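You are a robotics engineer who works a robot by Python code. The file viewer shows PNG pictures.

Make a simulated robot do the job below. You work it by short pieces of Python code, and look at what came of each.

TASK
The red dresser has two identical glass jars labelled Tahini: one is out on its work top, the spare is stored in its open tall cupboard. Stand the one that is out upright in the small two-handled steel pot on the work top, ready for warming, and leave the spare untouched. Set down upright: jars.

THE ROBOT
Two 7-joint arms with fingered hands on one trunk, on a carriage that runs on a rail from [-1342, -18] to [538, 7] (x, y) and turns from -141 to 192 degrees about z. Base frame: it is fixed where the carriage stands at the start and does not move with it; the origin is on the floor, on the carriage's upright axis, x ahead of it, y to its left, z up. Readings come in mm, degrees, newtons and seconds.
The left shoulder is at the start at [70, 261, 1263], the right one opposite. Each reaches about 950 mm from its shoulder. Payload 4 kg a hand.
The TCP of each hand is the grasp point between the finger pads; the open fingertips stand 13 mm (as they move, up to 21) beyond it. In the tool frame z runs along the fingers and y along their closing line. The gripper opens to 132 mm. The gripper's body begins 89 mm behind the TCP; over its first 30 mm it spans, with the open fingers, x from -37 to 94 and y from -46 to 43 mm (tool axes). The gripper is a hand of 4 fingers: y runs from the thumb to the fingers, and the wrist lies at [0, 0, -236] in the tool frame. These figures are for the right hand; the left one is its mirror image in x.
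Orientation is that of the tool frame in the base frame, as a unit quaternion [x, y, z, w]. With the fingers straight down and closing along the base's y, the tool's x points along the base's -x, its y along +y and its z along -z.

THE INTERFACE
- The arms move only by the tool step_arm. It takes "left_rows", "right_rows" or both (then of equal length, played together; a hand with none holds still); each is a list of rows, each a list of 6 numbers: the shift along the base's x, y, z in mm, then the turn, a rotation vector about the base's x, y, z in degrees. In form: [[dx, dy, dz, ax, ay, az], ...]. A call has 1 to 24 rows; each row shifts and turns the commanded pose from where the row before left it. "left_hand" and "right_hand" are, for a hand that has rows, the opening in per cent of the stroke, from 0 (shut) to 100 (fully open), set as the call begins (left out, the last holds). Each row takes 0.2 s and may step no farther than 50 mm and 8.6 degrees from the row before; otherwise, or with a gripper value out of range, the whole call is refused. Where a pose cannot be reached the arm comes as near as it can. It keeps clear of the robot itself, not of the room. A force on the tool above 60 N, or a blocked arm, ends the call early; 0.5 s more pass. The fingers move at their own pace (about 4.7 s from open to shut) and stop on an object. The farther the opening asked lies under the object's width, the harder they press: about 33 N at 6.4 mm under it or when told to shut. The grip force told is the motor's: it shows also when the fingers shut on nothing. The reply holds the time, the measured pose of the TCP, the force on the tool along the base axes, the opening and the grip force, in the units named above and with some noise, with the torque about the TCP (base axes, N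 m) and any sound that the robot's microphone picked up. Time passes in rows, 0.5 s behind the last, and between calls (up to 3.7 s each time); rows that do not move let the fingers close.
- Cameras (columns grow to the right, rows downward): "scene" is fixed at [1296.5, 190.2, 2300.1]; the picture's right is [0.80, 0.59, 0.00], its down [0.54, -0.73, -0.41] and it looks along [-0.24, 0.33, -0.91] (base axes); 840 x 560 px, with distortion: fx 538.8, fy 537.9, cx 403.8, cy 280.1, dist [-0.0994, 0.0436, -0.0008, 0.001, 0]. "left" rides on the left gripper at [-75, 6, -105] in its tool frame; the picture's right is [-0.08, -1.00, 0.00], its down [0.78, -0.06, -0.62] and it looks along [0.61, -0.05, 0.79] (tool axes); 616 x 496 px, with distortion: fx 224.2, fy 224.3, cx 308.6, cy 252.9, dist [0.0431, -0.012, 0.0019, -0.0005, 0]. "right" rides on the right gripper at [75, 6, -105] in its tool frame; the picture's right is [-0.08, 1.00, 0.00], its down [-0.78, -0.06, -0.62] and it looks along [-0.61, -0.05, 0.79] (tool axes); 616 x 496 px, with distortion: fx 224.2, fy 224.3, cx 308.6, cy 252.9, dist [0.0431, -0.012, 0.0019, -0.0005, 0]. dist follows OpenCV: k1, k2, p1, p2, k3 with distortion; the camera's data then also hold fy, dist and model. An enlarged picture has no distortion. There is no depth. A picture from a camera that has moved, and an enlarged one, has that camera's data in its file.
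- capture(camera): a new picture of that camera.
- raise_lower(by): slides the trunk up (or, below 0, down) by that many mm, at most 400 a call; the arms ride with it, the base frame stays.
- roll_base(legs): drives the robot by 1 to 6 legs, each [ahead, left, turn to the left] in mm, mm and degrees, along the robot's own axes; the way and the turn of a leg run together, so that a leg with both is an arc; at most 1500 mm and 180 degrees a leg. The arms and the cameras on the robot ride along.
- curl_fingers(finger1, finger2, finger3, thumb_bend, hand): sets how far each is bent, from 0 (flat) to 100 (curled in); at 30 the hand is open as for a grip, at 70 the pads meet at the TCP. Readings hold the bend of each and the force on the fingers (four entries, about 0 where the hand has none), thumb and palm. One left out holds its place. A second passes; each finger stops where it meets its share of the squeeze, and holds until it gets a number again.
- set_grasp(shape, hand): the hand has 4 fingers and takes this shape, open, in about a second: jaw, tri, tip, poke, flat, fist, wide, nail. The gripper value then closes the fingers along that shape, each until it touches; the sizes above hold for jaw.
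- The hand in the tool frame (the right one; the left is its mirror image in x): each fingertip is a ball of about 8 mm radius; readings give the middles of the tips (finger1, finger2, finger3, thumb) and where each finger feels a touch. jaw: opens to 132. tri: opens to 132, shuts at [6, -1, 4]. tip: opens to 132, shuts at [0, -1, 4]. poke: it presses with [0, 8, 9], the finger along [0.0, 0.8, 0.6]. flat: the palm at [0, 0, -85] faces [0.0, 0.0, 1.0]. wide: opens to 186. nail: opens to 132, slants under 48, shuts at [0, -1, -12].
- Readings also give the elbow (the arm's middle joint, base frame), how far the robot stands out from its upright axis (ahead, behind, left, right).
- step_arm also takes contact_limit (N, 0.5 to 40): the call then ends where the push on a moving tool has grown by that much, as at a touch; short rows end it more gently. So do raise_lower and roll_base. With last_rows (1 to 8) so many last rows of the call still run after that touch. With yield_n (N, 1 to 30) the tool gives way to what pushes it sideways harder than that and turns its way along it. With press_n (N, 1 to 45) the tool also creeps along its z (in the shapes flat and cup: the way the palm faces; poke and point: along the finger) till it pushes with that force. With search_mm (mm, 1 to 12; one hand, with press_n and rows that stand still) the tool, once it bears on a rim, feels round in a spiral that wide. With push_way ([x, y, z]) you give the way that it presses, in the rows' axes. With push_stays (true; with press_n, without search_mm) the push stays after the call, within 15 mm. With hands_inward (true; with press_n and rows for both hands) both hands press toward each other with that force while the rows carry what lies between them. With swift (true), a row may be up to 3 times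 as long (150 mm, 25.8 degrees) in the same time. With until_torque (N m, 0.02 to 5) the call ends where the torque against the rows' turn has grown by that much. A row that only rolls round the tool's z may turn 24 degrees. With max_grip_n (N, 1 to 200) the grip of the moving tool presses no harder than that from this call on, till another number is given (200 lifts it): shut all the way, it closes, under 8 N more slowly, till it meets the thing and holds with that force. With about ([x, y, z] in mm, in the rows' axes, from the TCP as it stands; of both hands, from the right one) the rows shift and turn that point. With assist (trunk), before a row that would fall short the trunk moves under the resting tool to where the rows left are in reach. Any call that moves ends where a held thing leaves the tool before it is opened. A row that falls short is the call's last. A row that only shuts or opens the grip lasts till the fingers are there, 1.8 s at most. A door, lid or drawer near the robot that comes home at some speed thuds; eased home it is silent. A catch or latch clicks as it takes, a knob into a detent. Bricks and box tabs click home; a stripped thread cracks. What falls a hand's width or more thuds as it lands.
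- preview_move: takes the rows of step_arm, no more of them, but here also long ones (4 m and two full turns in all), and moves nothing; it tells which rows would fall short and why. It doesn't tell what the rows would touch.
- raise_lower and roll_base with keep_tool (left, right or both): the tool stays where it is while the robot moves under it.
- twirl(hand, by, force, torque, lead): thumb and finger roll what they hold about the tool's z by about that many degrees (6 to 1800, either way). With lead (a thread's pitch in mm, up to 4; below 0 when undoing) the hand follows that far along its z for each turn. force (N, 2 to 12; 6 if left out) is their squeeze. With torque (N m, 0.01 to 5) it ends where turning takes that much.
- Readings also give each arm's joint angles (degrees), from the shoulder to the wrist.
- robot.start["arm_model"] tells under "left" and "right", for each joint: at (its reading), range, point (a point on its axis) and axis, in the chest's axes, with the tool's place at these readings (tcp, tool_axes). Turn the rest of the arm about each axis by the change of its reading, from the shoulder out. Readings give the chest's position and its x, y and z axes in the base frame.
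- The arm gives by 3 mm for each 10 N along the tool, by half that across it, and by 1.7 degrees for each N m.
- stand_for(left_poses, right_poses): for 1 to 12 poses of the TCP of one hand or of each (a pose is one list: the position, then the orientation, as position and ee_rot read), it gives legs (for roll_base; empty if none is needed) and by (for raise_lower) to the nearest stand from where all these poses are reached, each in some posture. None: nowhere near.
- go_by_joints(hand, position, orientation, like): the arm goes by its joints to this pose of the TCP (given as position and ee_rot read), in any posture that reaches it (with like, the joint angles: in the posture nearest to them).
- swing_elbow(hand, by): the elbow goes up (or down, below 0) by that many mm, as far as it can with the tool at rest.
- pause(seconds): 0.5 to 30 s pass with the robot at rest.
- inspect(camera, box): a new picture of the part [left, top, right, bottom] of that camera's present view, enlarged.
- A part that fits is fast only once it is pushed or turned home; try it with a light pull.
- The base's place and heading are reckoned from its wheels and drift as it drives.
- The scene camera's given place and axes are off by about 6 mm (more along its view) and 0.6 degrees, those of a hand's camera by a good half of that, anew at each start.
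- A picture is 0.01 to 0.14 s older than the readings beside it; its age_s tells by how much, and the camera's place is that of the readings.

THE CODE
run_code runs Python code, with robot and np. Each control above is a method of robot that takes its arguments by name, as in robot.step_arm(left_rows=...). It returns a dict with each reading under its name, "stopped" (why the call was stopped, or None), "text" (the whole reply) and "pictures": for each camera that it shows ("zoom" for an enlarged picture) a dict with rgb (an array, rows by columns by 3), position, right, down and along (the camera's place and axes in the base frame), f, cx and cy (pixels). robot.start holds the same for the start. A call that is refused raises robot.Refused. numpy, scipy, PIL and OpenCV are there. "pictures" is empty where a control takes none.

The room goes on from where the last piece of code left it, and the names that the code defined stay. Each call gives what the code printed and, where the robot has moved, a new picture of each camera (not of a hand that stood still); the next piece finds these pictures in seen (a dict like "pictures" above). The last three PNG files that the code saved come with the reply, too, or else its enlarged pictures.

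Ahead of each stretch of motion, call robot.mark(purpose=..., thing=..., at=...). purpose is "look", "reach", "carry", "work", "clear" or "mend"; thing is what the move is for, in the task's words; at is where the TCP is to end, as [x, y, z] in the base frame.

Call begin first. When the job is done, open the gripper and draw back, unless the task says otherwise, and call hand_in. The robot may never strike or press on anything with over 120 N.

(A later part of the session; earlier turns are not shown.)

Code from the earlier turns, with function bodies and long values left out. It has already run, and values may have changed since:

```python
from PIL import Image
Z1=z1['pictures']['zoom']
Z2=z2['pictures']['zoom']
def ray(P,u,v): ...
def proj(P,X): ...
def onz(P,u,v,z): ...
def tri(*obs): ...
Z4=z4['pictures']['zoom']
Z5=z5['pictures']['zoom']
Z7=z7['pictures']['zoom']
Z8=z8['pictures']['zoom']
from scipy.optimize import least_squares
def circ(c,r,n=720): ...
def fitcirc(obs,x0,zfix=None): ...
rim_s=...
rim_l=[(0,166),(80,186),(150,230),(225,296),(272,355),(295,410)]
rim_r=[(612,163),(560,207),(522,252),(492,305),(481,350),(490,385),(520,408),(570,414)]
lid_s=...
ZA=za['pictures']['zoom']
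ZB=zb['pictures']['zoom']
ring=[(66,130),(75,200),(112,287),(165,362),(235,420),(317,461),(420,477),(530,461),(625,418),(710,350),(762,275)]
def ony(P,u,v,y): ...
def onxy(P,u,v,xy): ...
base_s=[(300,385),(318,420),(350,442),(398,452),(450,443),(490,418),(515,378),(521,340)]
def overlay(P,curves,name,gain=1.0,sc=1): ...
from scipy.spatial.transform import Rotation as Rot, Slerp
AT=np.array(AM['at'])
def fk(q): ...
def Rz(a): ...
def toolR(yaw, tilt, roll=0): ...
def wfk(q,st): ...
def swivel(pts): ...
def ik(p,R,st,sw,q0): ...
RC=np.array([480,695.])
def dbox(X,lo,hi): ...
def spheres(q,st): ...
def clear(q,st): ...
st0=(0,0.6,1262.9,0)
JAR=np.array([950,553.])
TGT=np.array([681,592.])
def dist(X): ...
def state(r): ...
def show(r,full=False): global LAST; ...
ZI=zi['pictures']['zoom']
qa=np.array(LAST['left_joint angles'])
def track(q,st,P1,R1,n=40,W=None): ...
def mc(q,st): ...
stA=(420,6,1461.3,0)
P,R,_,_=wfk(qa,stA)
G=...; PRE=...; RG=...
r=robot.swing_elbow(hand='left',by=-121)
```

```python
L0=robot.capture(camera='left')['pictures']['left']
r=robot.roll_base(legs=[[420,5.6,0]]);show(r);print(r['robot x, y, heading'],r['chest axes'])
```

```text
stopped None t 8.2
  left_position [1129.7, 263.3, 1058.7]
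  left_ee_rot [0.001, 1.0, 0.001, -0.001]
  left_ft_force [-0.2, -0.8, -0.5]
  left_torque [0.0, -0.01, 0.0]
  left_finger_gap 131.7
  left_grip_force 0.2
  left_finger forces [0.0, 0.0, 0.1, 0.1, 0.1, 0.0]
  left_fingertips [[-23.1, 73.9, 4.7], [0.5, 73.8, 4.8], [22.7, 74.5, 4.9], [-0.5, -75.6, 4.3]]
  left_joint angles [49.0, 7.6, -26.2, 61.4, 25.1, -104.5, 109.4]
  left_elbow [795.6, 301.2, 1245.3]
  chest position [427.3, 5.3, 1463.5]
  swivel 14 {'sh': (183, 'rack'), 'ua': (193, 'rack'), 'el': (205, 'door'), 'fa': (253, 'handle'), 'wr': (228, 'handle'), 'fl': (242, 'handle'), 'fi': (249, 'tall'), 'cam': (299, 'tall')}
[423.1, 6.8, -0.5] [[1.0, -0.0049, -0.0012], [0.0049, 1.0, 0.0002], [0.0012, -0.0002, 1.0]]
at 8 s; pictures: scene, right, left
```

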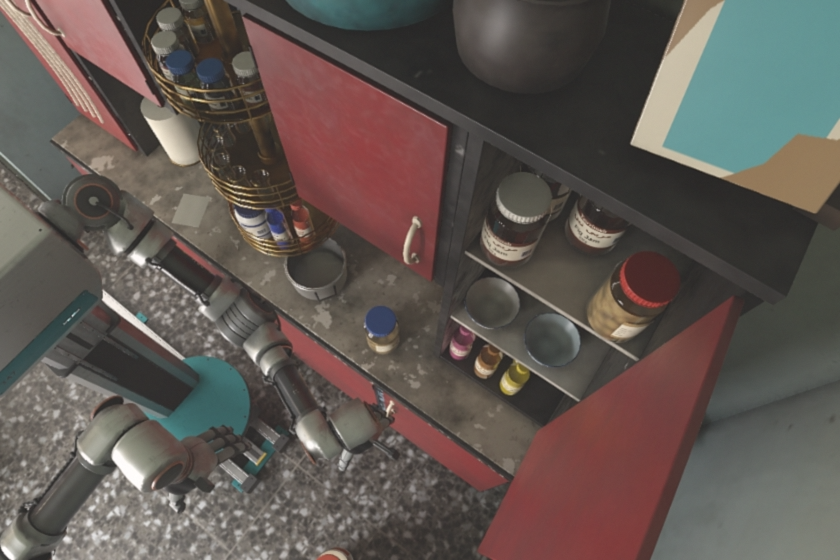

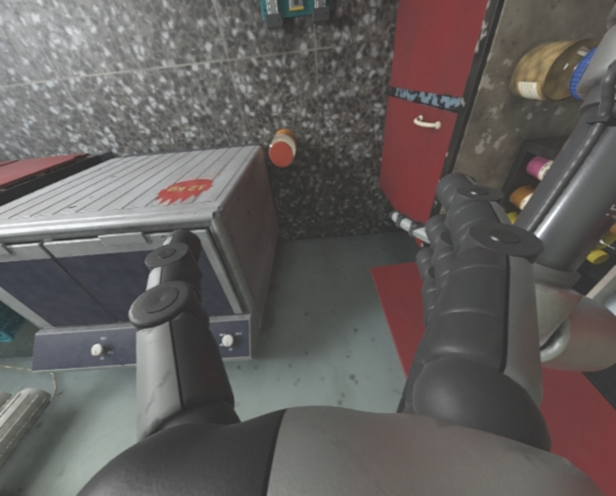

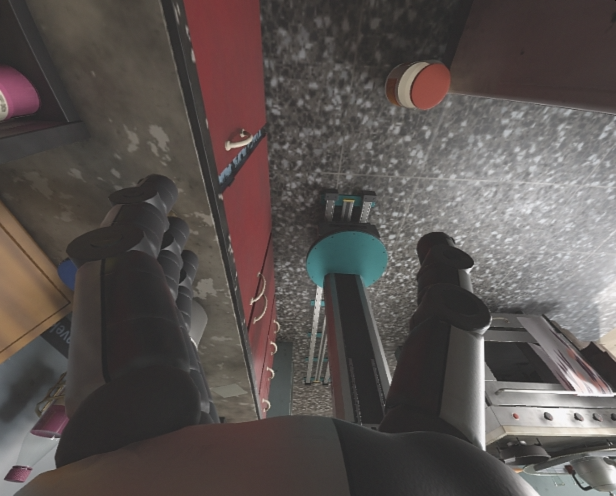

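```python
zj=robot.inspect(camera='right',box=[495,20,610,120]);ZJ=zj['pictures']['zoom']
L1=seen['left']
def jarcurves(xy,zb=769,n=40):
    return [(circ((*xy,zb+4),48.5,n),(255,0,0)),(circ((*xy,zb+120),48.5,n),(0,255,0)),(circ((*xy,zb+160),42,n),(255,255,0))]
overlay(ZJ,jarcurves(JAR),'jarside.png',1.3,2)
stA=state(LAST);q0=np.array(LAST['left_joint angles'])
yw=-55
RG=toolR(yw,25);u=Rz(yw)[:,0];G=np.array([950,553,885.])+4*u;PRE=G+u*95+[0,0,110]
qb,e=ik(PRE,RG,stA,-32,np.array([33,7,17,46,-27,-88,21.]))
path=[q0+(qb-q0)*t for t in np.linspace(0,1,7)]
print(PRE,qb,e)
for x in path: print(wfk(x,stA)[0],mc(x,stA))
```

```text
[1006.8  471.9  995. ] [ 41.7  -6.3  28.7  55.1 -47.2 -97.9  14.2] 1.6775259171844742e-13
[1131.5  263.8 1060. ] (183, 'sh', 'rack')
[1139.7  301.9 1063.9] (185, 'sh', 'rack')
[1135.2  342.5 1060.7] (167, 'fi', 'tall')
[1118.3  382.5 1050.7] (128, 'fi', 'tall')
[1090.   418.7 1035.1] (95, 'fi', 'tall')
[1052.1  449.1 1015.8] (70, 'fi', 'tall')
[1006.8  471.9  995. ] (67, 'fi', 'tall')
at 8 s; pictures: jarside.png
```

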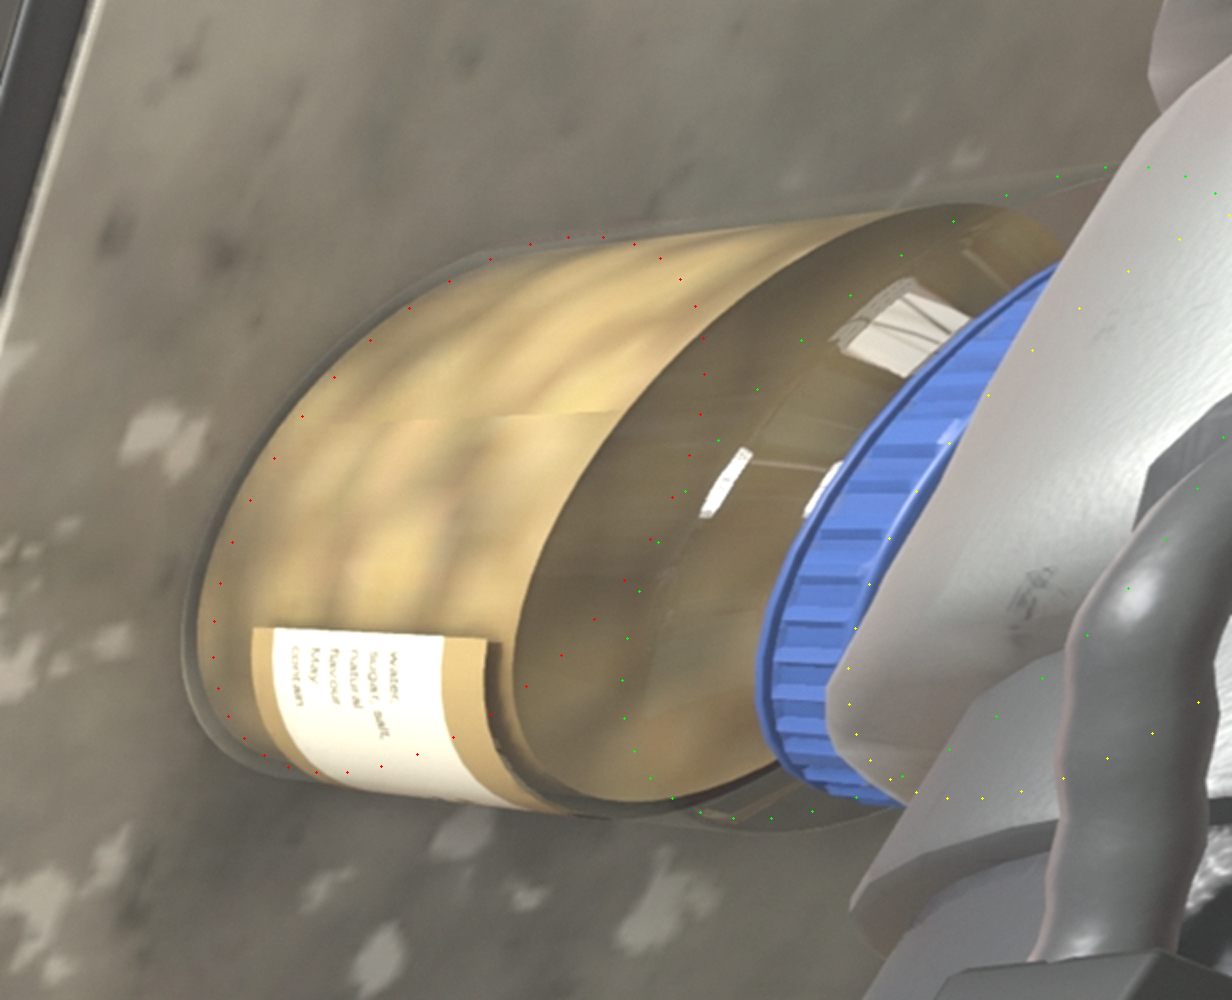

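```python
robot.mark(purpose='reach',thing='Tahini jar on the work top',at=G.round().tolist())
r=robot.go_by_joints(hand='left',position=PRE.tolist(),orientation=Rot.from_matrix(RG).as_quat().tolist(),like=qb.tolist());show(r)
```

```text
stopped None t 10.5
  left_position [1007.8, 472.1, 994.2]
  left_ee_rot [0.45, 0.867, 0.1, -0.191]
  left_ft_force [0.2, -0.3, -0.2]
  left_torque [-0.01, 0.02, 0.0]
  left_finger_gap 131.7
  left_grip_force 0.2
  left_finger forces [0.1, 0.0, 0.0, 0.0, 0.0, 0.1]
  left_fingertips [[-23.1, 73.9, 4.7], [0.5, 73.8, 4.8], [22.7, 74.5, 4.9], [-0.5, -75.6, 4.3]]
  left_joint angles [42.1, -6.3, 29.1, 54.6, -47.5, -97.6, 14.3]
  left_elbow [768.7, 238.7, 1203.6]
  chest position [424.7, 4.7, 1464.0]
  swivel -32 {'sh': (186, 'rack'), 'ua': (217, 'rack'), 'el': (273, 'door'), 'fa': (205, 'handle'), 'wr': (134, 'handle'), 'fl': (126, 'tall'), 'fi': (67, 'tall'), 'cam': (186, 'tall')}
at 10 s; pictures: scene, left
```

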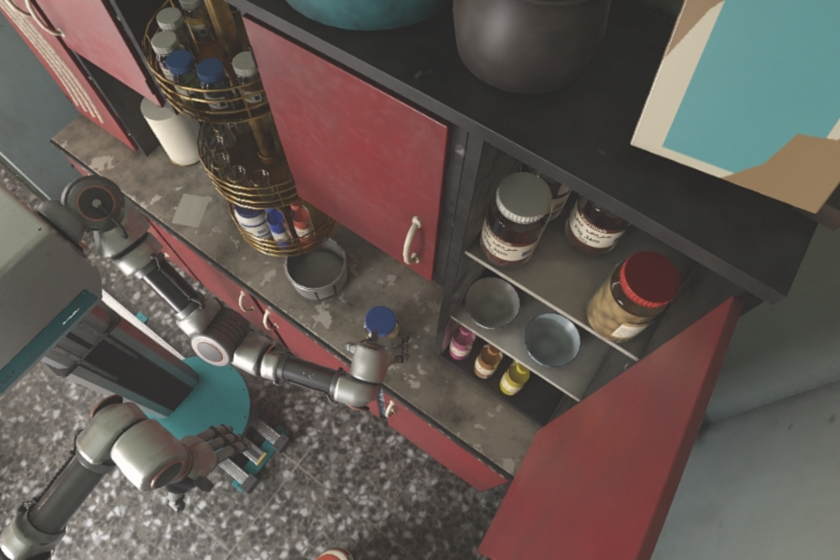

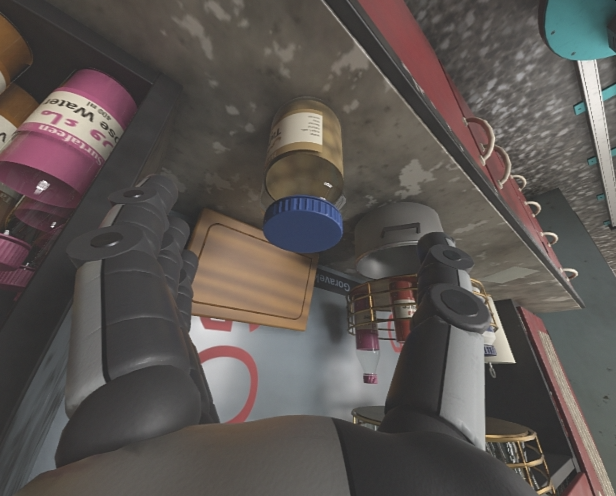

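```python
L2=seen['left']
ZK=robot.inspect(camera='left',box=[225,85,385,265])['pictures']['zoom']
ZL=robot.inspect(camera='left',box=[325,190,465,350])['pictures']['zoom']
POT=np.array([661,603.])
def potcurves(pc,rc,n=60,dz=0):
    return [(circ((*pc,854+dz),93.5,n),(255,0,0)),(circ((*pc,775+dz),87,n),(255,255,0))]+[(circ((*rc,z+dz),168,2*n),(0,255,0)) for z in (871,964)]
overlay(ZK,jarcurves(JAR),'a.png',1.4,2)
overlay(ZL,potcurves(POT,RC),'b.png',1.4,2)
```

```text
at 10 s; pictures: a.png, b.png
```

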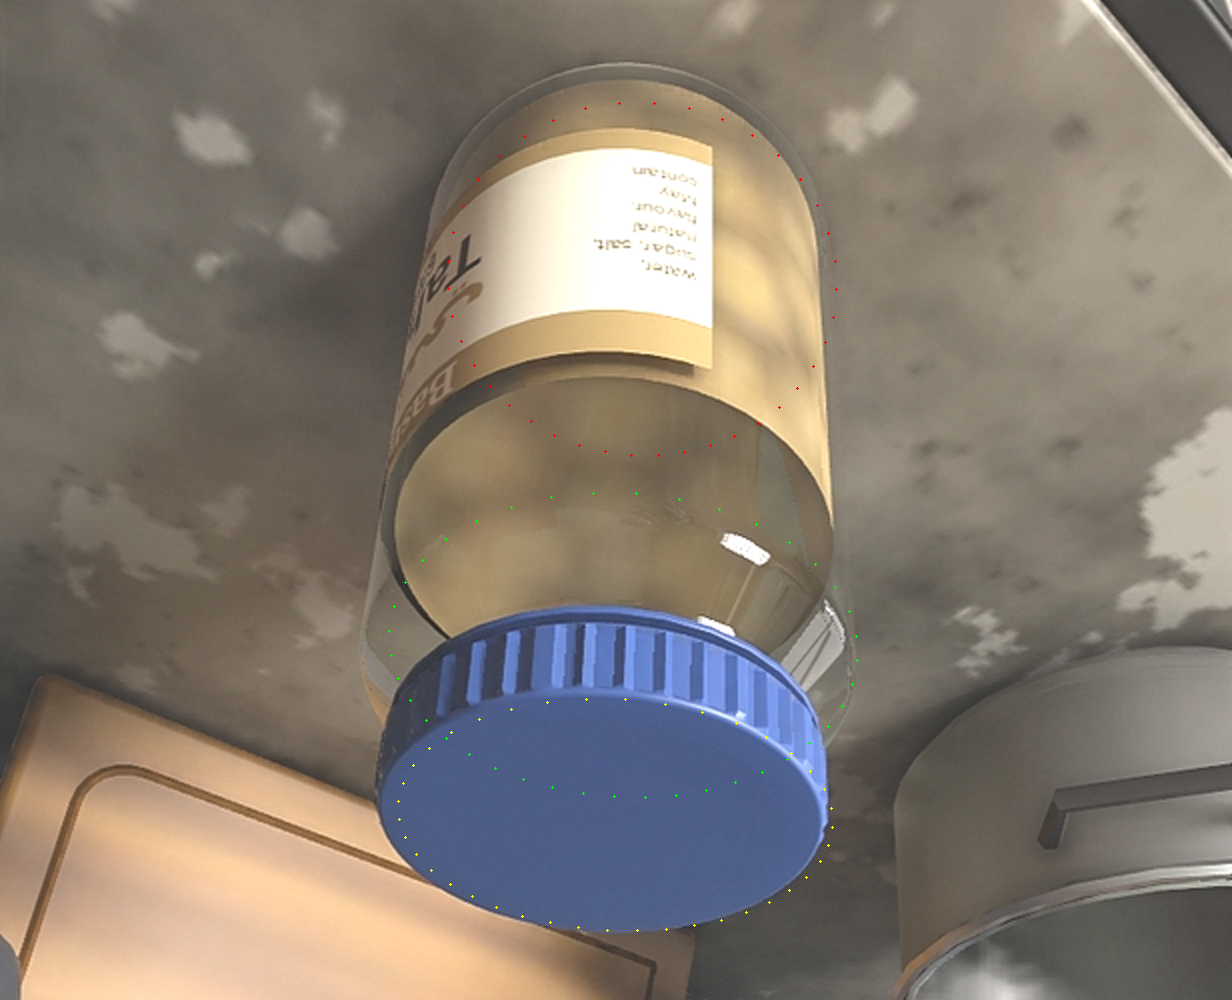

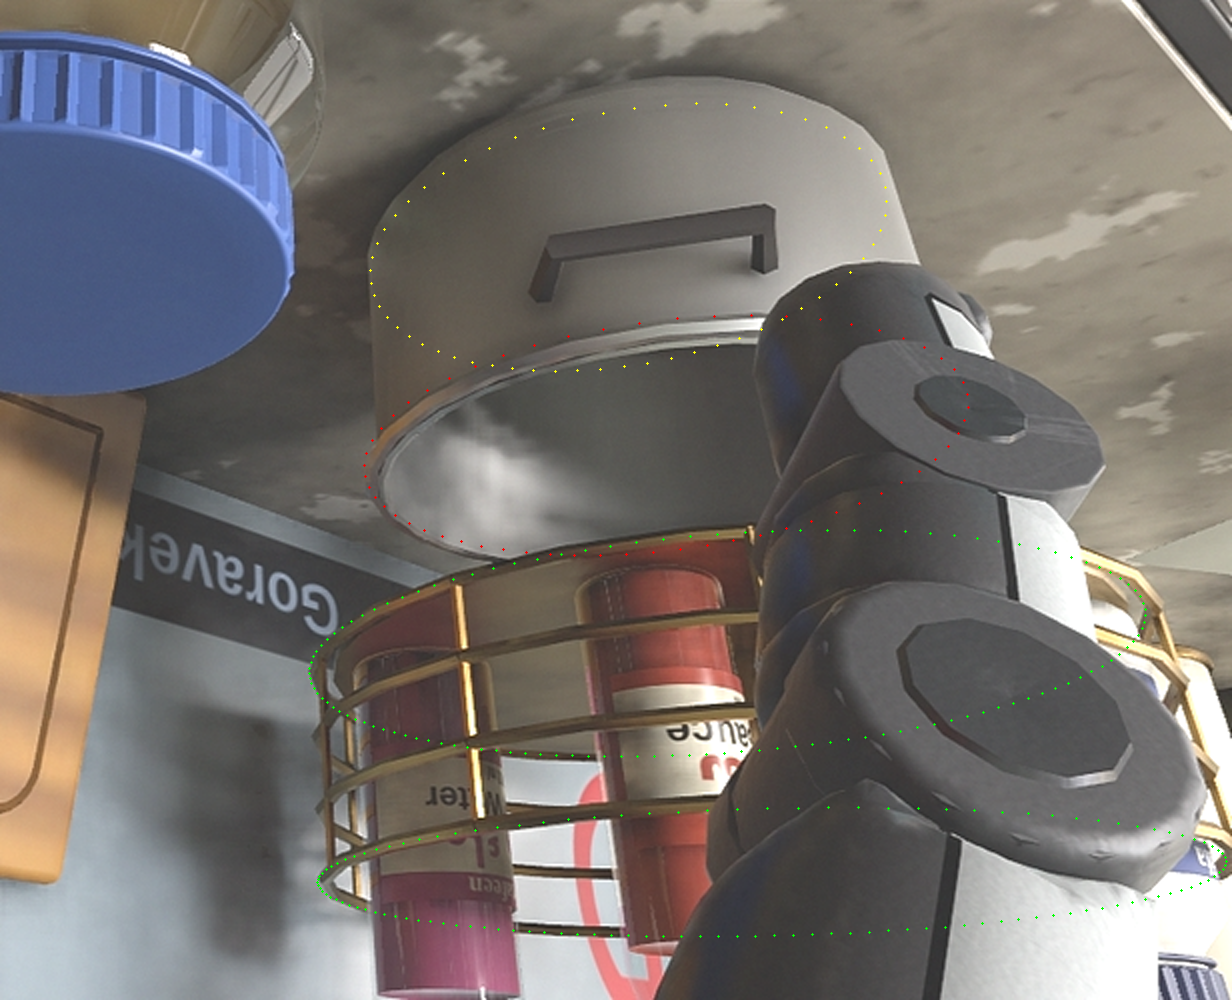

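```python
h=lambda x,y:((x+.5)/2-.5,(y+.5)/2-.5)
VIEW={'Z1':(Z1,'s',0),'Z2':(Z2,'s',0),'Z8':(Z8,'s',0),'ZB':(ZB,'s',0),'Z4':(Z4,'l',0),'ZA':(ZA,'l',0),'Z5':(Z5,'r',0),'Z7':(Z7,'r',0),'ZI':(ZI,'r',0),'ZJ':(ZJ,'r',1),'ZK':(ZK,'l',1),'ZL':(ZL,'l',1)}
PTS={
't_a':[('Z1',634,398),('ZK',*h(213,140)),('ZJ',*h(380,957))],
't_b':[('Z1',592,348),('ZK',*h(308,235))],
't_c':[('Z1',653,327),('ZK',*h(210,262)),('ZJ',*h(528,897))],
't_d':[('Z1',275,432),('ZK',*h(873,118)),('ZJ',*h(165,440))],
't_e':[('Z8',403,410),('Z4',335,92)],
't_f':[('Z8',290,330),('Z4',373,229)],
't_g':[('Z8',219,329),('Z4',424,272)],
't_h':[('Z8',505,195),('Z4',178,138),('ZL',*h(472,70))],
't_i':[('Z2',118,241),('ZI',326,150),('ZL',*h(1090,307))],
't_j':[('Z2',127,322),('ZI',243,122),('ZL',*h(1080,228))],
'lab1':[('Z1',357,390),('ZK',*h(712,328)),('ZJ',*h(443,636))],
'lab2':[('Z1',361,429),('ZK',*h(712,165)),('ZJ',*h(275,629))],
'h1':[('Z2',415,457),('Z4',218,199),('Z5',402,398),('ZI',215,441),('ZL',*h(770,208))],
'h2':[('Z2',516,421),('Z4',77,111),('Z5',456,436),('ZI',255,471),('ZL',*h(548,238))],
'pB':[('ZB',530,461),('ZA',267,198),('ZL',*h(752,530))],
'pB2':[('ZB',518,431),('ZA',188,239)],
'pA':[('ZB',317,461),('ZI',422,121)],
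'pC':[('ZB',710,350),('ZL',*h(457,578))],
'pCt':[('ZB',686,262),('ZL',*h(480,824))],
}
CIR={'rim':[('Z2',rim_s),('Z4',rim_l),('Z5',rim_r),('ZI',[(400,203),(340,243),(290,296),(260,350),(252,395),(272,438),(320,450),(390,436),(450,405),(500,360)]),('ZL',[h(*p) for p in[(740,318),(620,331),(520,358),(430,402),(375,455),(375,500),(420,535),(490,559)]])],
'lid':[('Z1',lid_s),('ZK',[h(*p) for p in[(383,805),(405,757),(470,710),(580,687),(690,700),(780,745),(824,815),(800,872),(720,920),(620,932),(520,917),(430,870)]])]}
def corr(P,cam,epoch,x):
    i={'s':0,'l':6,'r':12}[cam]
    A=np.array([P['right'],P['down'],P['along']]).T
    pos=np.array(P['position'])+A@x[i:i+3];A=A@Rot.from_rotvec(np.radians(x[i+3:i+6])).as_matrix()
    if epoch==0 or cam=='s':
        H=Rz(x[20]);c=np.array([425,5,0.]);pos=H@(pos-c)+c+[x[18],x[19],0];A=H@A
    Q=dict(P);Q.update(position=pos,right=A[:,0],down=A[:,1],along=A[:,2]);return Q
SIG=np.array([4,4,8,.4,.4,.4]+[2.2,2.2,3,.25,.25,.25]*2+[5,2,.4])
def BA(C0):
    names=list(PTS);cn=list(CIR)
    X0=[tri(*[(VIEW[v][0],a,b) for v,a,b in PTS[n]])[0] for n in names]
    x0=np.concatenate([np.zeros(21),[765],np.ravel(X0),np.ravel([C0[c] for c in cn])])
    def res(x):
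        V={k:corr(*v,x) for k,v in VIEW.items()};out=list(x[:21]/SIG)
        X=x[22:22+3*len(names)].reshape(-1,3);C=x[22+3*len(names):].reshape(-1,4)
        for n,p in zip(names,X):
            for v,a,b in PTS[n]:
                o,d=ray(V[v],a,b);out+=list(np.cross(p-o,d)/1.2)
            if n.startswith('t_'): out.append((p[2]-x[21])/.3)
        for n,c in zip(cn,C):
            for v,pp in CIR[n]:
                for a,b in pp:
                    o,d=ray(V[v],a,b);Y=o+d*(c[2]-o[2])/d[2];out.append((np.hypot(*(Y[:2]-c[:2]))-c[3])*abs(d[2])/1.5)
        return np.array(out)
    s=least_squares(res,x0,loss='soft_l1');x=s.x
    sd=np.sqrt(np.diag(np.linalg.inv(s.jac.T@s.jac)))
    print('rms',np.sqrt(np.mean(s.fun**2)),'cams',np.round(x[:21],2).tolist(),'top',x[21],sd[21])
    X=x[22:22+3*len(names)].reshape(-1,3);C=x[22+3*len(names):].reshape(-1,4)
    for n,p in zip(names,X):
        if not n.startswith('t_'): print(n,p)
    for n,c,e in zip(cn,C,sd[22+3*len(names):].reshape(-1,4)): print(n,c,e)
    return x,dict(zip(names,X)),dict(zip(cn,C))
XB,PB,CB=BA({'rim':[661,603,854,93],'lid':[950,553,929,42]})
Kc=corr(ZK,'l',1,XB)
print('jar base',fitcirc([(Kc,[h(*p) for p in [(440,185),(480,120),(550,76),(630,62),(710,80),(780,135),(815,200)]]),(corr(Z1,'s',0,XB),base_s)],[950,553,765,50]))
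print('ring',fitcirc([(corr(ZB,'s',0,XB),ring[3:])],[480,700,1000,170],zfix=PB['pB'][2]))
```

```text
rms 3.3297973622183794 cams [0.23, 0.09, -8.17, -0.15, -0.06, -0.16, 3.13, -1.16, 1.52, 0.05, -0.08, 0.35, 0.76, 2.07, 0.44, -0.13, -0.15, -0.03, 0.45, -0.42, -0.07] top 766.4029947333282 3.498599585954109
lab1 [968.9 500.2 850.4]
lab2 [969.4 499.  802.7]
h1 [750.5 509.2 843. ]
h2 [780.3 555.7 843.4]
pB [618.5 590.4 871.8]
pB2 [618.2 590.1 902.3]
pA [536.1 529.  872. ]
pC [650.4 689.3 871.5]
pCt [652.7 687.2 962.2]
rim [665.2 594.8 859.9  94.1] [3.1 2.8 2.9 0.7]
lid [952.9 547.7 930.3  41.8] [2.  2.5 2.8 0.5]
jar base (array([955.8, 545.5, 775. ,  48.4]), array([-0.6, -0.1, -0.1,  0.3,  0.4, -0.4, -0.9, -0.3,  1.3,  0.6, -0.6,
       -0.6,  0.3,  0.4,  0.4]))
ring (array([482. , 688.5, 999.8, 168.8]), array([ 0.6, -1.5,  0.3,  0.9,  0.4, -0.9, -0.3,  0.4]))
at 10 s; pictures: none, as the robot has not moved
```

```python
V={k:corr(*v,XB) for k,v in VIEW.items()}
for n in PTS:
    X,e=tri(*[(V[v],a,b) for v,a,b in PTS[n]]);print(n,X,np.array(e))
for n in CIR:
    c=CB[n]
    for v,pp in CIR[n]: print(n,v,np.array([np.hypot(*(onz(V[v],a,b,c[2])[:2]-c[:2]))-c[3] for a,b in pp]))
```

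```text
t_a [1045.8  586.4  764.3] [0.2 0.2 0.1]
t_b [1018.6  593.3  765. ] [0.1 0.1]
t_c [1034.4  615.9  765.5] [0.4 0.3 0.4]
t_d [933.8 484.3 766. ] [1.  1.1 0.2]
t_e [800.  473.1 770.7] [0.9 0.9]
t_f [736.9 472.  771.7] [1.5 1.5]
t_g [710.5 454.  760.2] [1.8 1.8]
t_h [772.  576.9 766. ] [0.9 1.  0.7]
t_i [542.6 508.2 814.5] [17.  14.4 21.6]
t_j [535.4 492.4 761.9] [0.5 0.4 0.5]
lab1 [968.9 500.2 850.4] [0.2 0.3 0.1]
lab2 [969.4 499.  802.7] [0.6 0.4 0.4]
h1 [750.5 509.1 843. ] [0.8 0.7 0.3 0.6 0.5]
h2 [780.3 555.7 843.4] [0.9 0.5 0.5 0.6 0.9]
pB [618.6 590.4 871.8] [1.  1.1 0.6]
pB2 [618.2 590.1 902.3] [0.7 0.7]
pA [536.2 529.  872. ] [0.8 0.8]
pC [650.4 689.3 871.5] [0.1 0.1]
pCt [652.7 687.2 962.2] [0.6 0.6]
rim Z2 [-1.6 -0.6  0.2 -0.  -1.  -0.1 -0.3  0.   0.7 -0.  -0.6 -1.3]
rim Z4 [-1.1  1.3 -0.4 -0.8  0.5  0.1]
rim Z5 [ 2.   3.3  2.4  0.8 -0.  -0.5 -0.6 -1.5]
rim ZI [-0.6 -0.1  0.1  0.2  0.5  0.9 -1.1  0.7  3.7  2.6]
rim ZL [-0.2  0.2 -0.5 -1.7 -0.8  0.2  0.2  3.5]
lid Z1 [ 0.1  0.4  0.1 -0.2 -0.3 -0.2  0.6  0.4  0.4 -0.2 -0.5 -0.3]
lid ZK [-0.3 -1.1 -0.2  0.8  0.6 -0.4 -0.6 -0.4  1.5  1.2 -0.1 -2. ]
at 10 s; pictures: none, as the robot has not moved
```

```python
PTS.pop('t_i')
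XB,PB,CB=BA({'rim':[661,603,854,93],'lid':[950,553,929,42]})
V={k:corr(*v,XB) for k,v in VIEW.items()}
JAR=CB['lid'][:2].copy();POT=CB['rim'][:2].copy();ZT=XB[21]
rr=fitcirc([(V['ZB'],ring[3:])],[480,700,1000,170],zfix=PB['pB'][2])[0];RC=rr[:2].copy();RR=rr[3]+4
print(JAR,POT,ZT,rr,'ring edge to pot centre',np.linalg.norm(POT-RC)-rr[3]-2.5,(POT-RC)/np.linalg.norm(POT-RC)*100)
def jarcurves(xy,dz=0,n=60):
    return [(circ((*xy,ZT+3+dz),50,n),(255,0,0)),(circ((*xy,892+dz),50,n),(0,255,0)),(circ((*xy,CB['lid'][2]+dz),42,n),(255,255,0))]
overlay(V['ZK'],jarcurves(JAR),'a.png',1.4,2)
overlay(V['ZJ'],jarcurves(JAR),'b.png',1.4,2)
```

```text
rms 0.44725288153207243 cams [0.63, 0.69, -18.88, -0.05, 0.01, -0.25, 1.53, -0.73, 1.54, -0.01, 0.04, 0.35, 0.8, 1.18, 0.13, -0.12, -0.08, -0.03, -0.8, 0.02, -0.05] top 762.493652793727 3.296937571194893
lab1 [968.  503.  847.9]
lab2 [968.5 501.8 799.8]
h1 [748.2 511.2 842.2]
h2 [778.1 558.1 842.5]
pB [615.3 592.7 871.3]
pB2 [614.7 592.9 901.2]
pA [533.2 530.5 872.3]
pC [647.  692.6 871. ]
pCt [649.5 690.4 962.5]
rim [662.4 597.4 859.2  94.7] [3.2 2.7 2.8 0.7]
lid [952.1 550.5 929.5  42.2] [1.9 2.3 2.6 0.5]
[952.1 550.5] [662.4 597.4] 762.493652793727 [ 477.6  691.5 1000.   170. ] ring edge to pot centre 34.859867056657805 [ 89.1 -45.4]
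at 10 s; pictures: a.png, b.png
```

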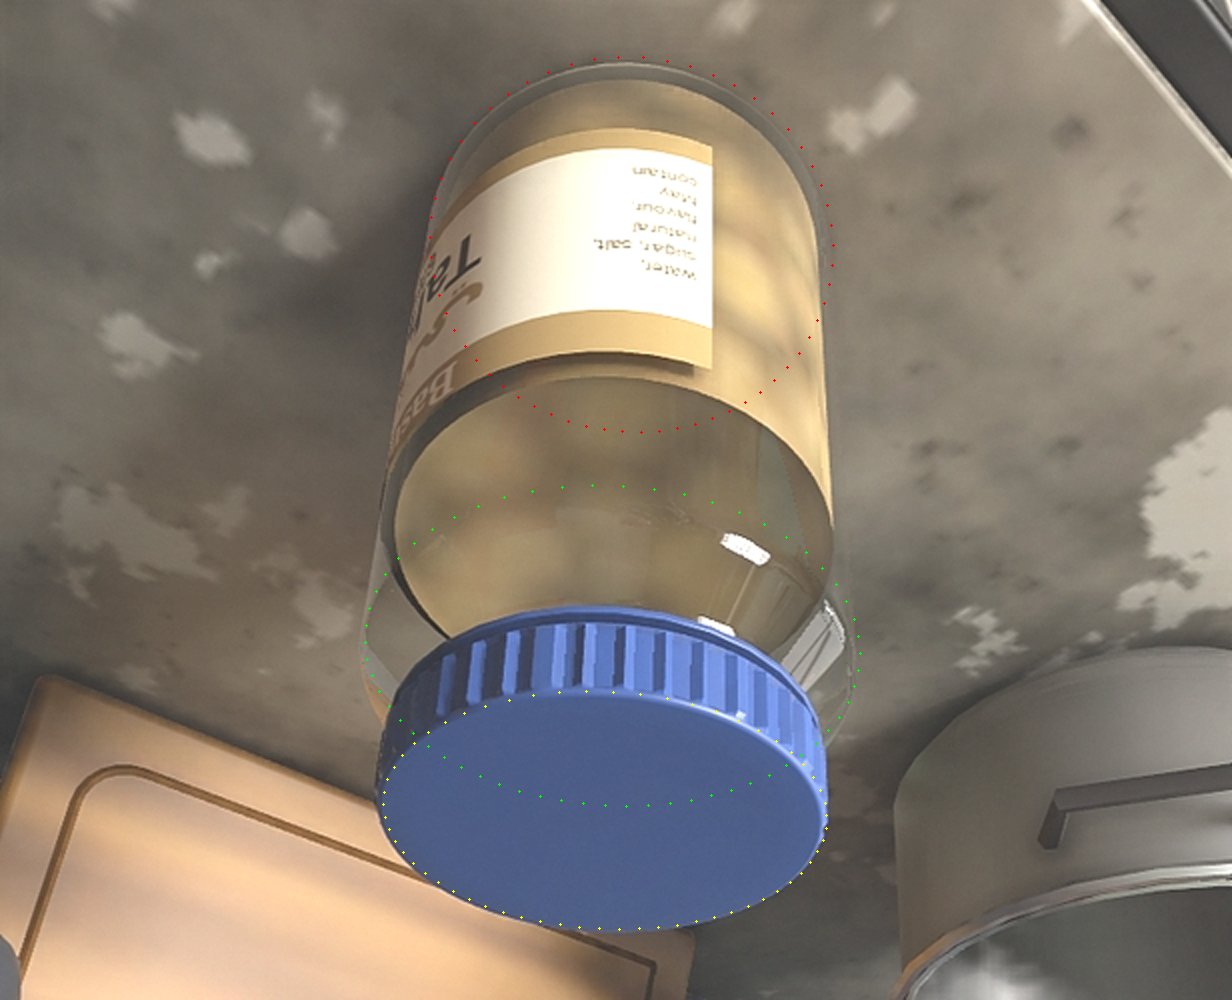

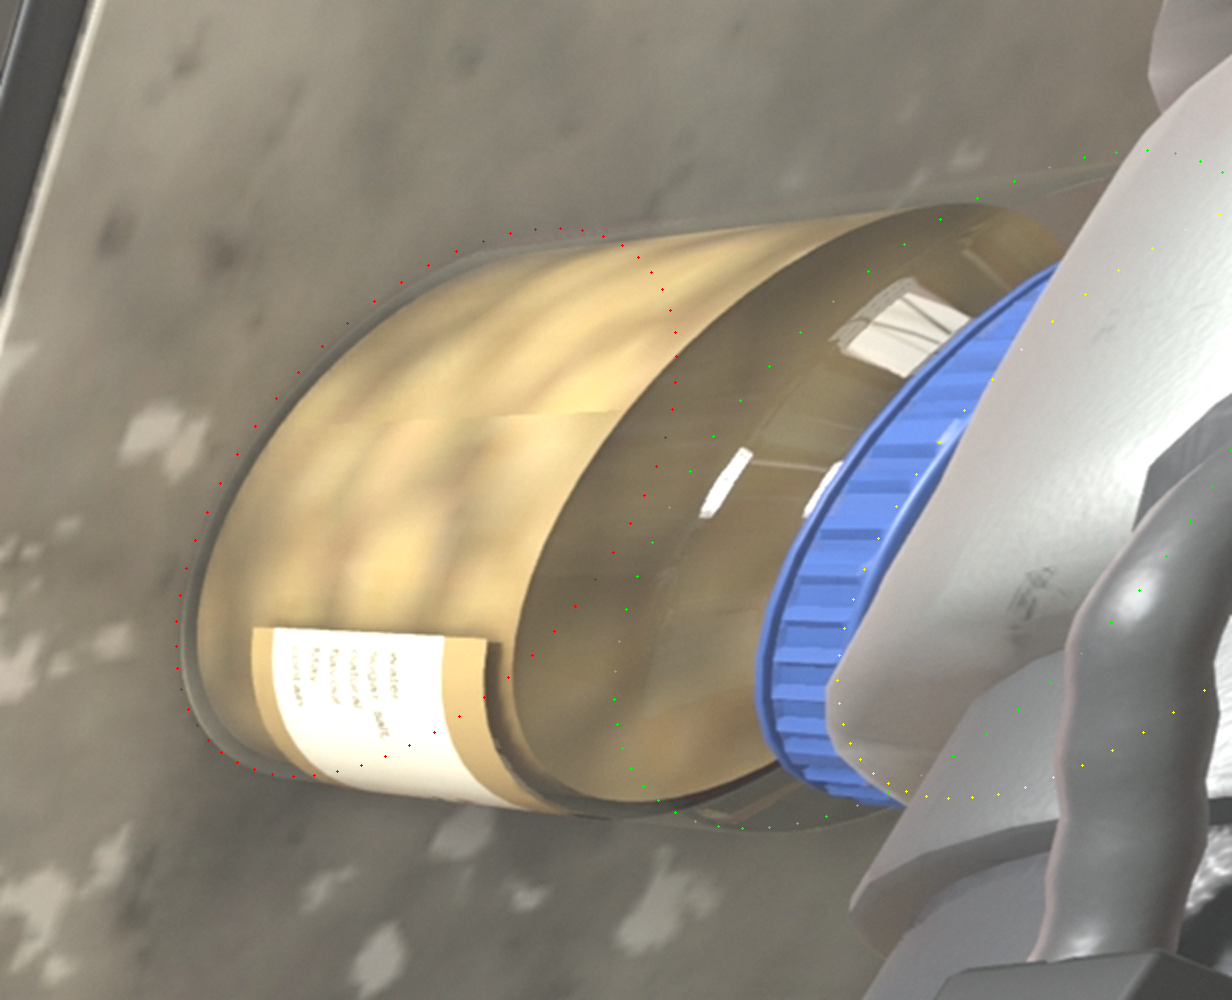

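```python
def pose(r): return np.array(r['left_position'],float),Rot.from_quat(r['left_ee_rot']).as_matrix()
def rows_from(P0,R0,poses):
    rows=[]
    for P,R in poses:
        rows.append([*(P-P0),*np.degrees(Rot.from_matrix(R@R0.T).as_rotvec())]);P0,R0=P,R
    return np.round(rows,3).tolist()
def ease(n):
    t=np.linspace(0,1,n+1)[1:];return t*t*(3-2*t)
JAR=np.array([952.6,550.6])
G=np.array([*JAR,889.])+4.6*u
P0,R0=pose(LAST)
rows=rows_from(PRE,RG,[(PRE+(G-PRE)*s,RG) for s in ease(7)])
print(robot.preview_move(left_rows=rows)['text'])
robot.mark(purpose='reach',thing='Tahini jar on the work top',at=G.round().tolist())
r=robot.step_arm(left_rows=rows);show(r)
robot.inspect(camera='scene',box=[330,280,440,380]);
```

```text
every row is in reach
left fingertips at the last pose, as now bent (base frame): [[1026.0, 574.0, 875.0], [1014.0, 591.0, 885.0], [1002.0, 608.0, 895.0], [892.0, 505.0, 886.0]]
stopped None t 12.4
  left_position [954.0, 546.1, 890.1]
  left_ee_rot [0.45, 0.866, 0.101, -0.193]
  left_ft_force [0.3, 0.1, 0.3]
  left_torque [-0.01, 0.01, -0.01]
  left_finger_gap 131.7
  left_grip_force 0.0
  left_finger forces [0.2, 0.1, 0.1, 0.0, 0.1, 0.1]
  left_fingertips [[-23.1, 73.9, 4.7], [0.5, 73.8, 4.8], [22.7, 74.5, 4.9], [-0.5, -75.6, 4.3]]
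  left_joint angles [35.7, 1.5, 31.7, 45.4, -41.9, -84.0, 15.8]
  left_elbow [735.5, 293.0, 1178.2]
  chest position [424.6, 4.7, 1464.0]
 * left joints allow a turn about the tool's z of [230.0, -160.0]
  swivel -29 {'sh': (183, 'rack'), 'ua': (198, 'rack'), 'el': (224, 'rack'), 'fa': (150, 'tall'), 'wr': (97, 'tall'), 'fl': (99, 'tall'), 'fi': (63, 'tall'), 'cam': (128, 'tall')}
at 12 s; pictures: scene, left, 036_zoom.png
```

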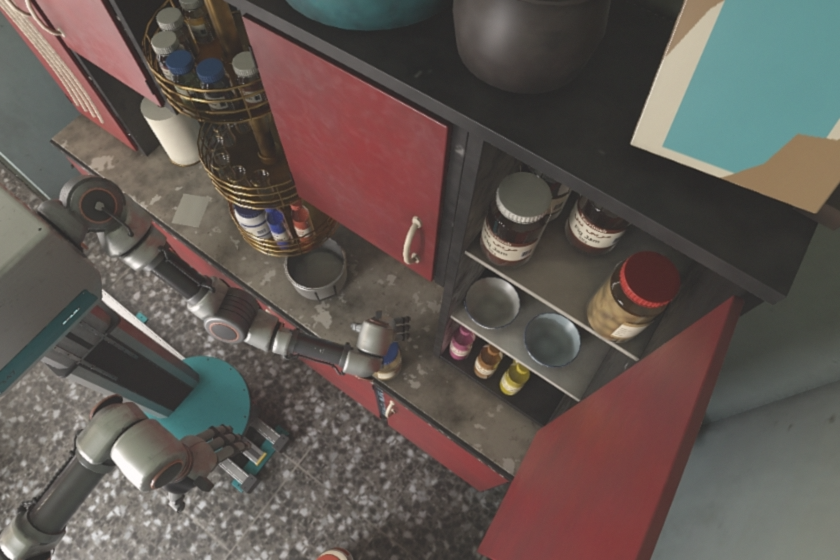

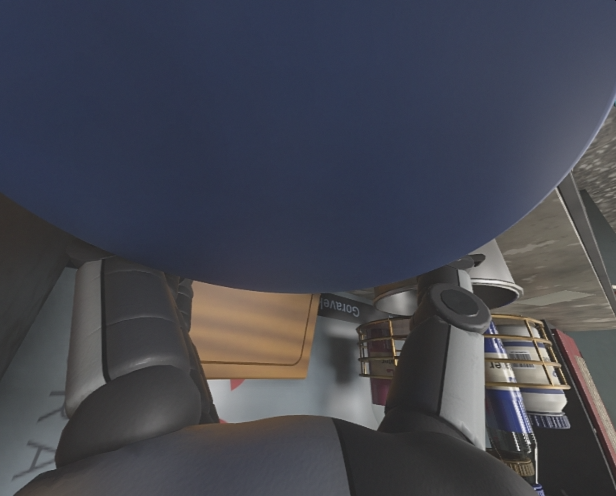

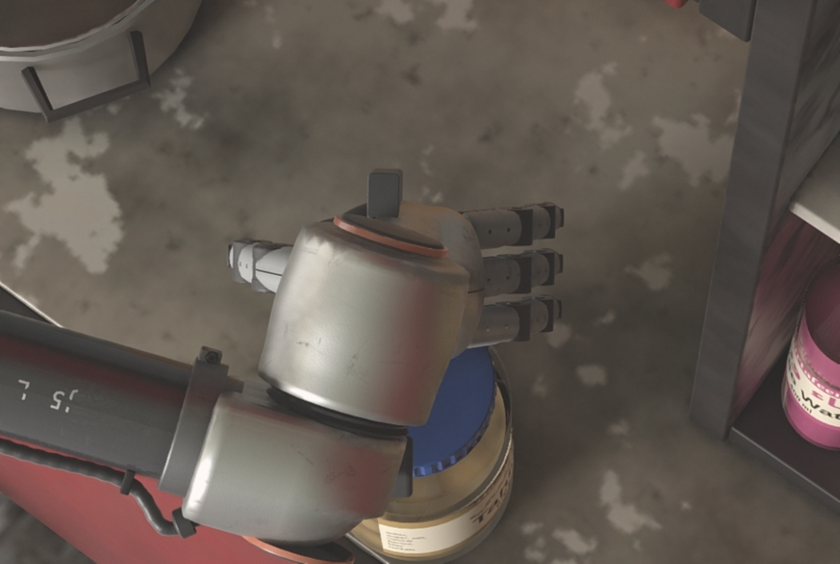

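```python
print(LAST['text'])
L3=robot.capture(camera='left')['pictures']['left']
ZM=robot.inspect(camera='scene',box=[345,320,435,400])['pictures']['zoom']
ZN=robot.inspect(camera='right',box=[440,20,616,190])['pictures']['zoom']
Image.fromarray(L3['rgb']).save('c.png')
overlay(corr(ZM,'s',0,XB),jarcurves(JAR),'a.png',1.4,1.5)
overlay(corr(ZN,'r',1,XB),jarcurves(JAR),'b.png',1.3,2)
print(L3['position'])
```

```text
time_s: 12.4
left_position: [954.0, 546.1, 890.1]
left_ee_rot: [0.45, 0.866, 0.101, -0.193]
left_ft_force: [0.3, 0.1, 0.3]
left_torque: [-0.01, 0.01, -0.01]
left_finger_gap: 131.7
left_grip_force: 0.0
left_shape: jaw
left_bend: [30.0, 30.0, 30.0, 30.0]
left_finger forces: [0.2, 0.1, 0.1, 0.0, 0.1, 0.1]
left_fingertips: [[-23.1, 73.9, 4.7], [0.5, 73.8, 4.8], [22.7, 74.5, 4.9], [-0.5, -75.6, 4.3]]
left_joint angles: [35.7, 1.5, 31.7, 45.4, -41.9, -84.0, 15.8]
left_elbow: [735.5, 293.0, 1178.2]
right_position: [983.0, 35.7, 1329.4]
right_ee_rot: [0.003, 1.0, 0.001, 0.0]
right_ft_force: [0.0, 0.7, 1.6]
right_torque: [0.0, 0.01, 0.0]
right_finger_gap: 131.9
right_grip_force: 0.0
right_shape: jaw
right_bend: [30.0, 30.0, 30.0, 30.0]
right_finger forces: [0.0, 0.0, 0.0, 0.0, 0.0, 0.1]
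right_fingertips: [[23.3, 73.8, 5.5], [0.6, 73.8, 5.0], [-22.8, 74.3, 4.6], [0.3, -74.8, 3.0]]
right_joint angles: [90.8, 7.4, -74.6, 93.8, 91.9, -105.4, -3.3]
right_elbow: [868.4, -276.4, 1473.7]
left joints allow a turn about the tool's z of: [230.0, -160.0]
trunk travel left (down, up): [-941.0, -1.0]
robot x, y, heading: [423.2, 6.8, -0.5]
stands out: [651.0, 1980.0, 619.0, 343.0]
chest position: [424.6, 4.7, 1464.0]
chest axes: [[1.0, -0.0049, 0.0], [0.0049, 1.0, 0.0], [0.0, 0.0, 1.0]]
[1025.6  456.9  955.4]
at 12 s; pictures: c.png, a.png, b.png
```

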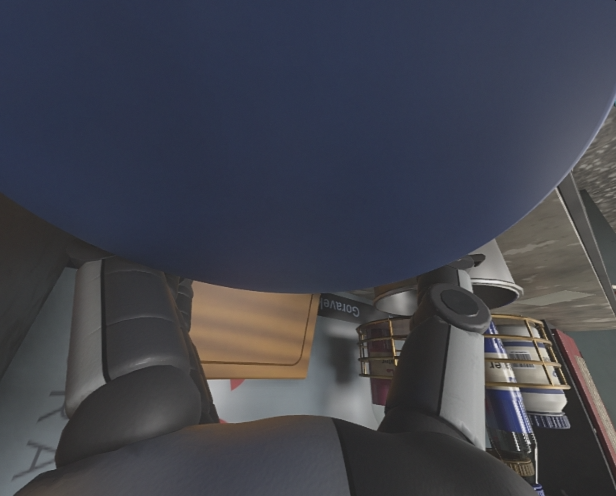

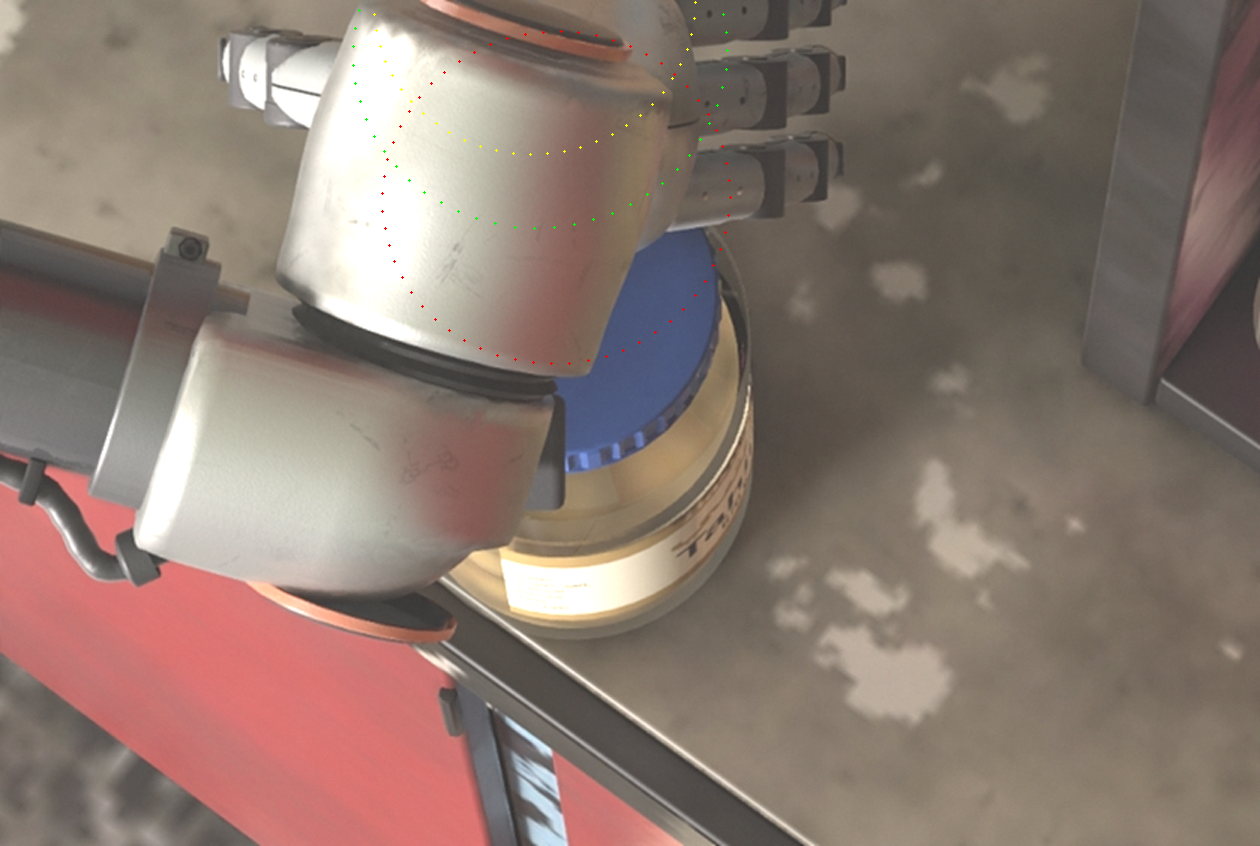

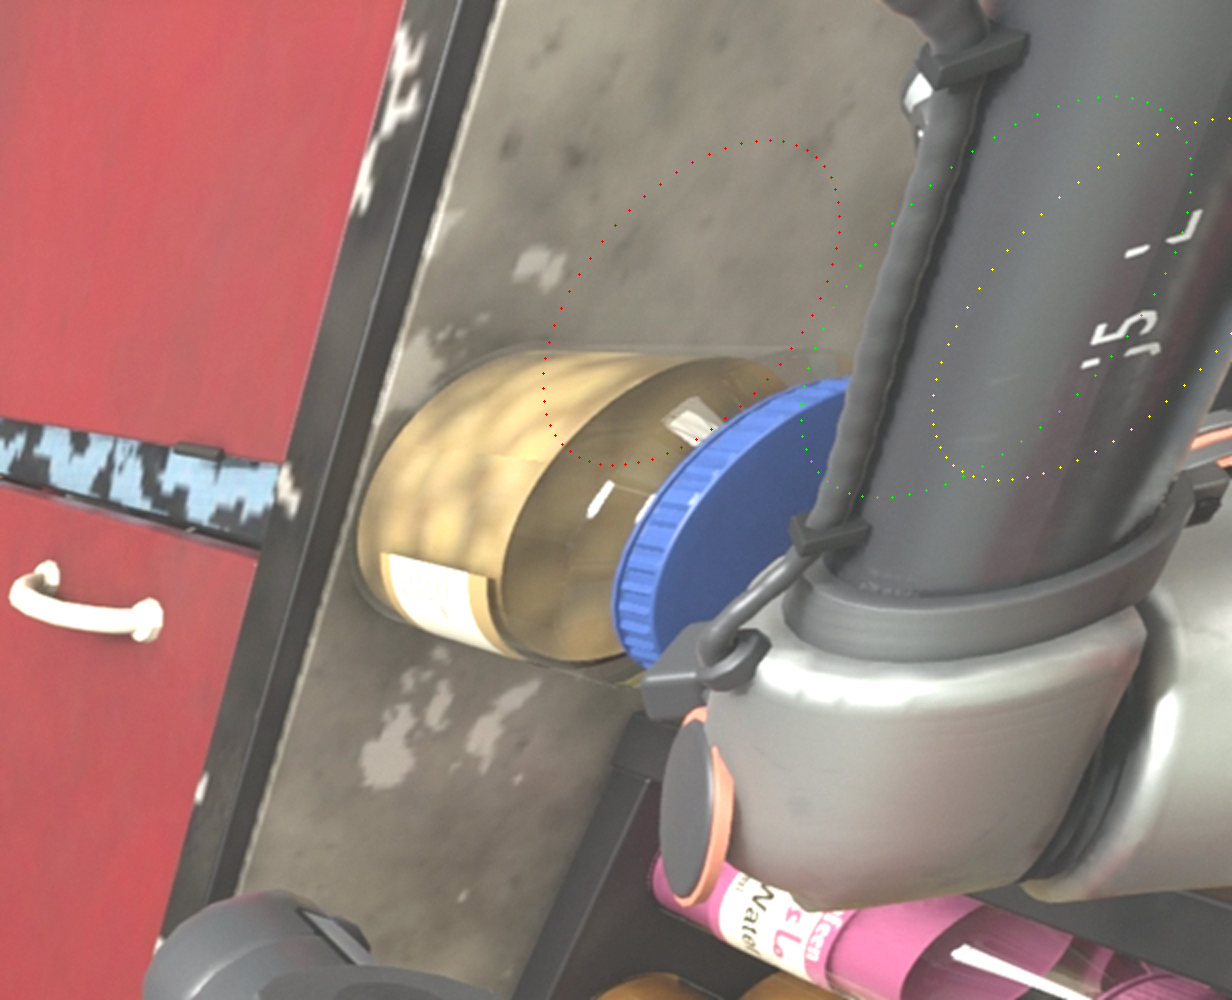

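```python
g=lambda x,y:((x+.5)/1.5-.5,(y+.5)/1.5-.5)
Mc=corr(ZM,'s',0,XB);Nc=corr(ZN,'r',1,XB);L3c=corr(L3,'l',1,XB)
l_s=[g(*p) for p in [(705,232),(717,280),(712,335),(683,390),(635,432),(570,453)]]
l_r=[h(*p) for p in [(845,393),(790,417),(730,465),(690,510),(662,565),(655,620),(660,650)]]
l_l=[(0,191),(60,230),(120,257),(200,282),(300,293),(380,286),(450,264),(520,222),(570,171),(610,112)]
print('all',fitcirc([(Mc,l_s),(Nc,l_r),(L3c,l_l)],[1000,490,929,42]))
for o in [(Mc,l_s),(Nc,l_r),(L3c,l_l)]:
    X=np.array([onz(o[0],a,b,929.5)[:2] for a,b in o[1]])
    s=least_squares(lambda c:np.linalg.norm(X-c,axis=1)-42.2,[1000,490]);print(s.x,s.fun)
print('lab1',tri((Mc,*g(503,560)),(Nc,*h(467,572))),PB['lab1'])
print('lab2',tri((Mc,*g(510,606)),(Nc,*h(389,555))),PB['lab2'])
J2=fitcirc([(Mc,l_s),(Nc,l_r),(L3c,l_l)],[1000,490,929,42])[0][:2]
P0,R0=pose(LAST)
print('jar in tool frame',R0.T@(np.array([*J2,889])-P0), 'lid top',R0.T@(np.array([*J2,929.5])-P0))
overlay(Mc,jarcurves(J2),'a.png',1.4,1.5)
overlay(Nc,jarcurves(J2),'b.png',1.3,2)
```

```text
all (array([1006.6,  489.6,  931.4,   40.5]), array([ 1.3,  0.9,  0.6,  0.1,  0.2,  0.3, -0.1, -0.3, -1. , -0.5, -1. ,
       -1.6, -0.6, -0.3,  0.1, -0.4, -0.7, -1.6,  0.1,  0.9,  1.2,  1.2,
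        1.5]))
[1004.7  490.5] [-0.  -0.   0.1 -0.1  0.1 -0. ]
[1007.3  494.3] [-0.8 -0.1  0.1  0.8  0.3 -0.8 -0.3]
[1004.3  491.8] [ 2.4  2.8  2.2  1.6 -0.2  1.1  1.7  2.   2.   2.5]
lab1 (array([1021.7,  442.2,  851. ]), [0.4266819154605964, 0.4266819154606423]) [968.  503.  847.9]
lab2 (array([1021.9,  441.8,  801.8]), [0.16382321277868547, 0.16382321277867345]) [968.5 501.8 799.8]
jar in tool frame [-69.7  10.6 -31.5] lid top [-52.4  10.6 -68.2]
at 12 s; pictures: a.png, b.png
```

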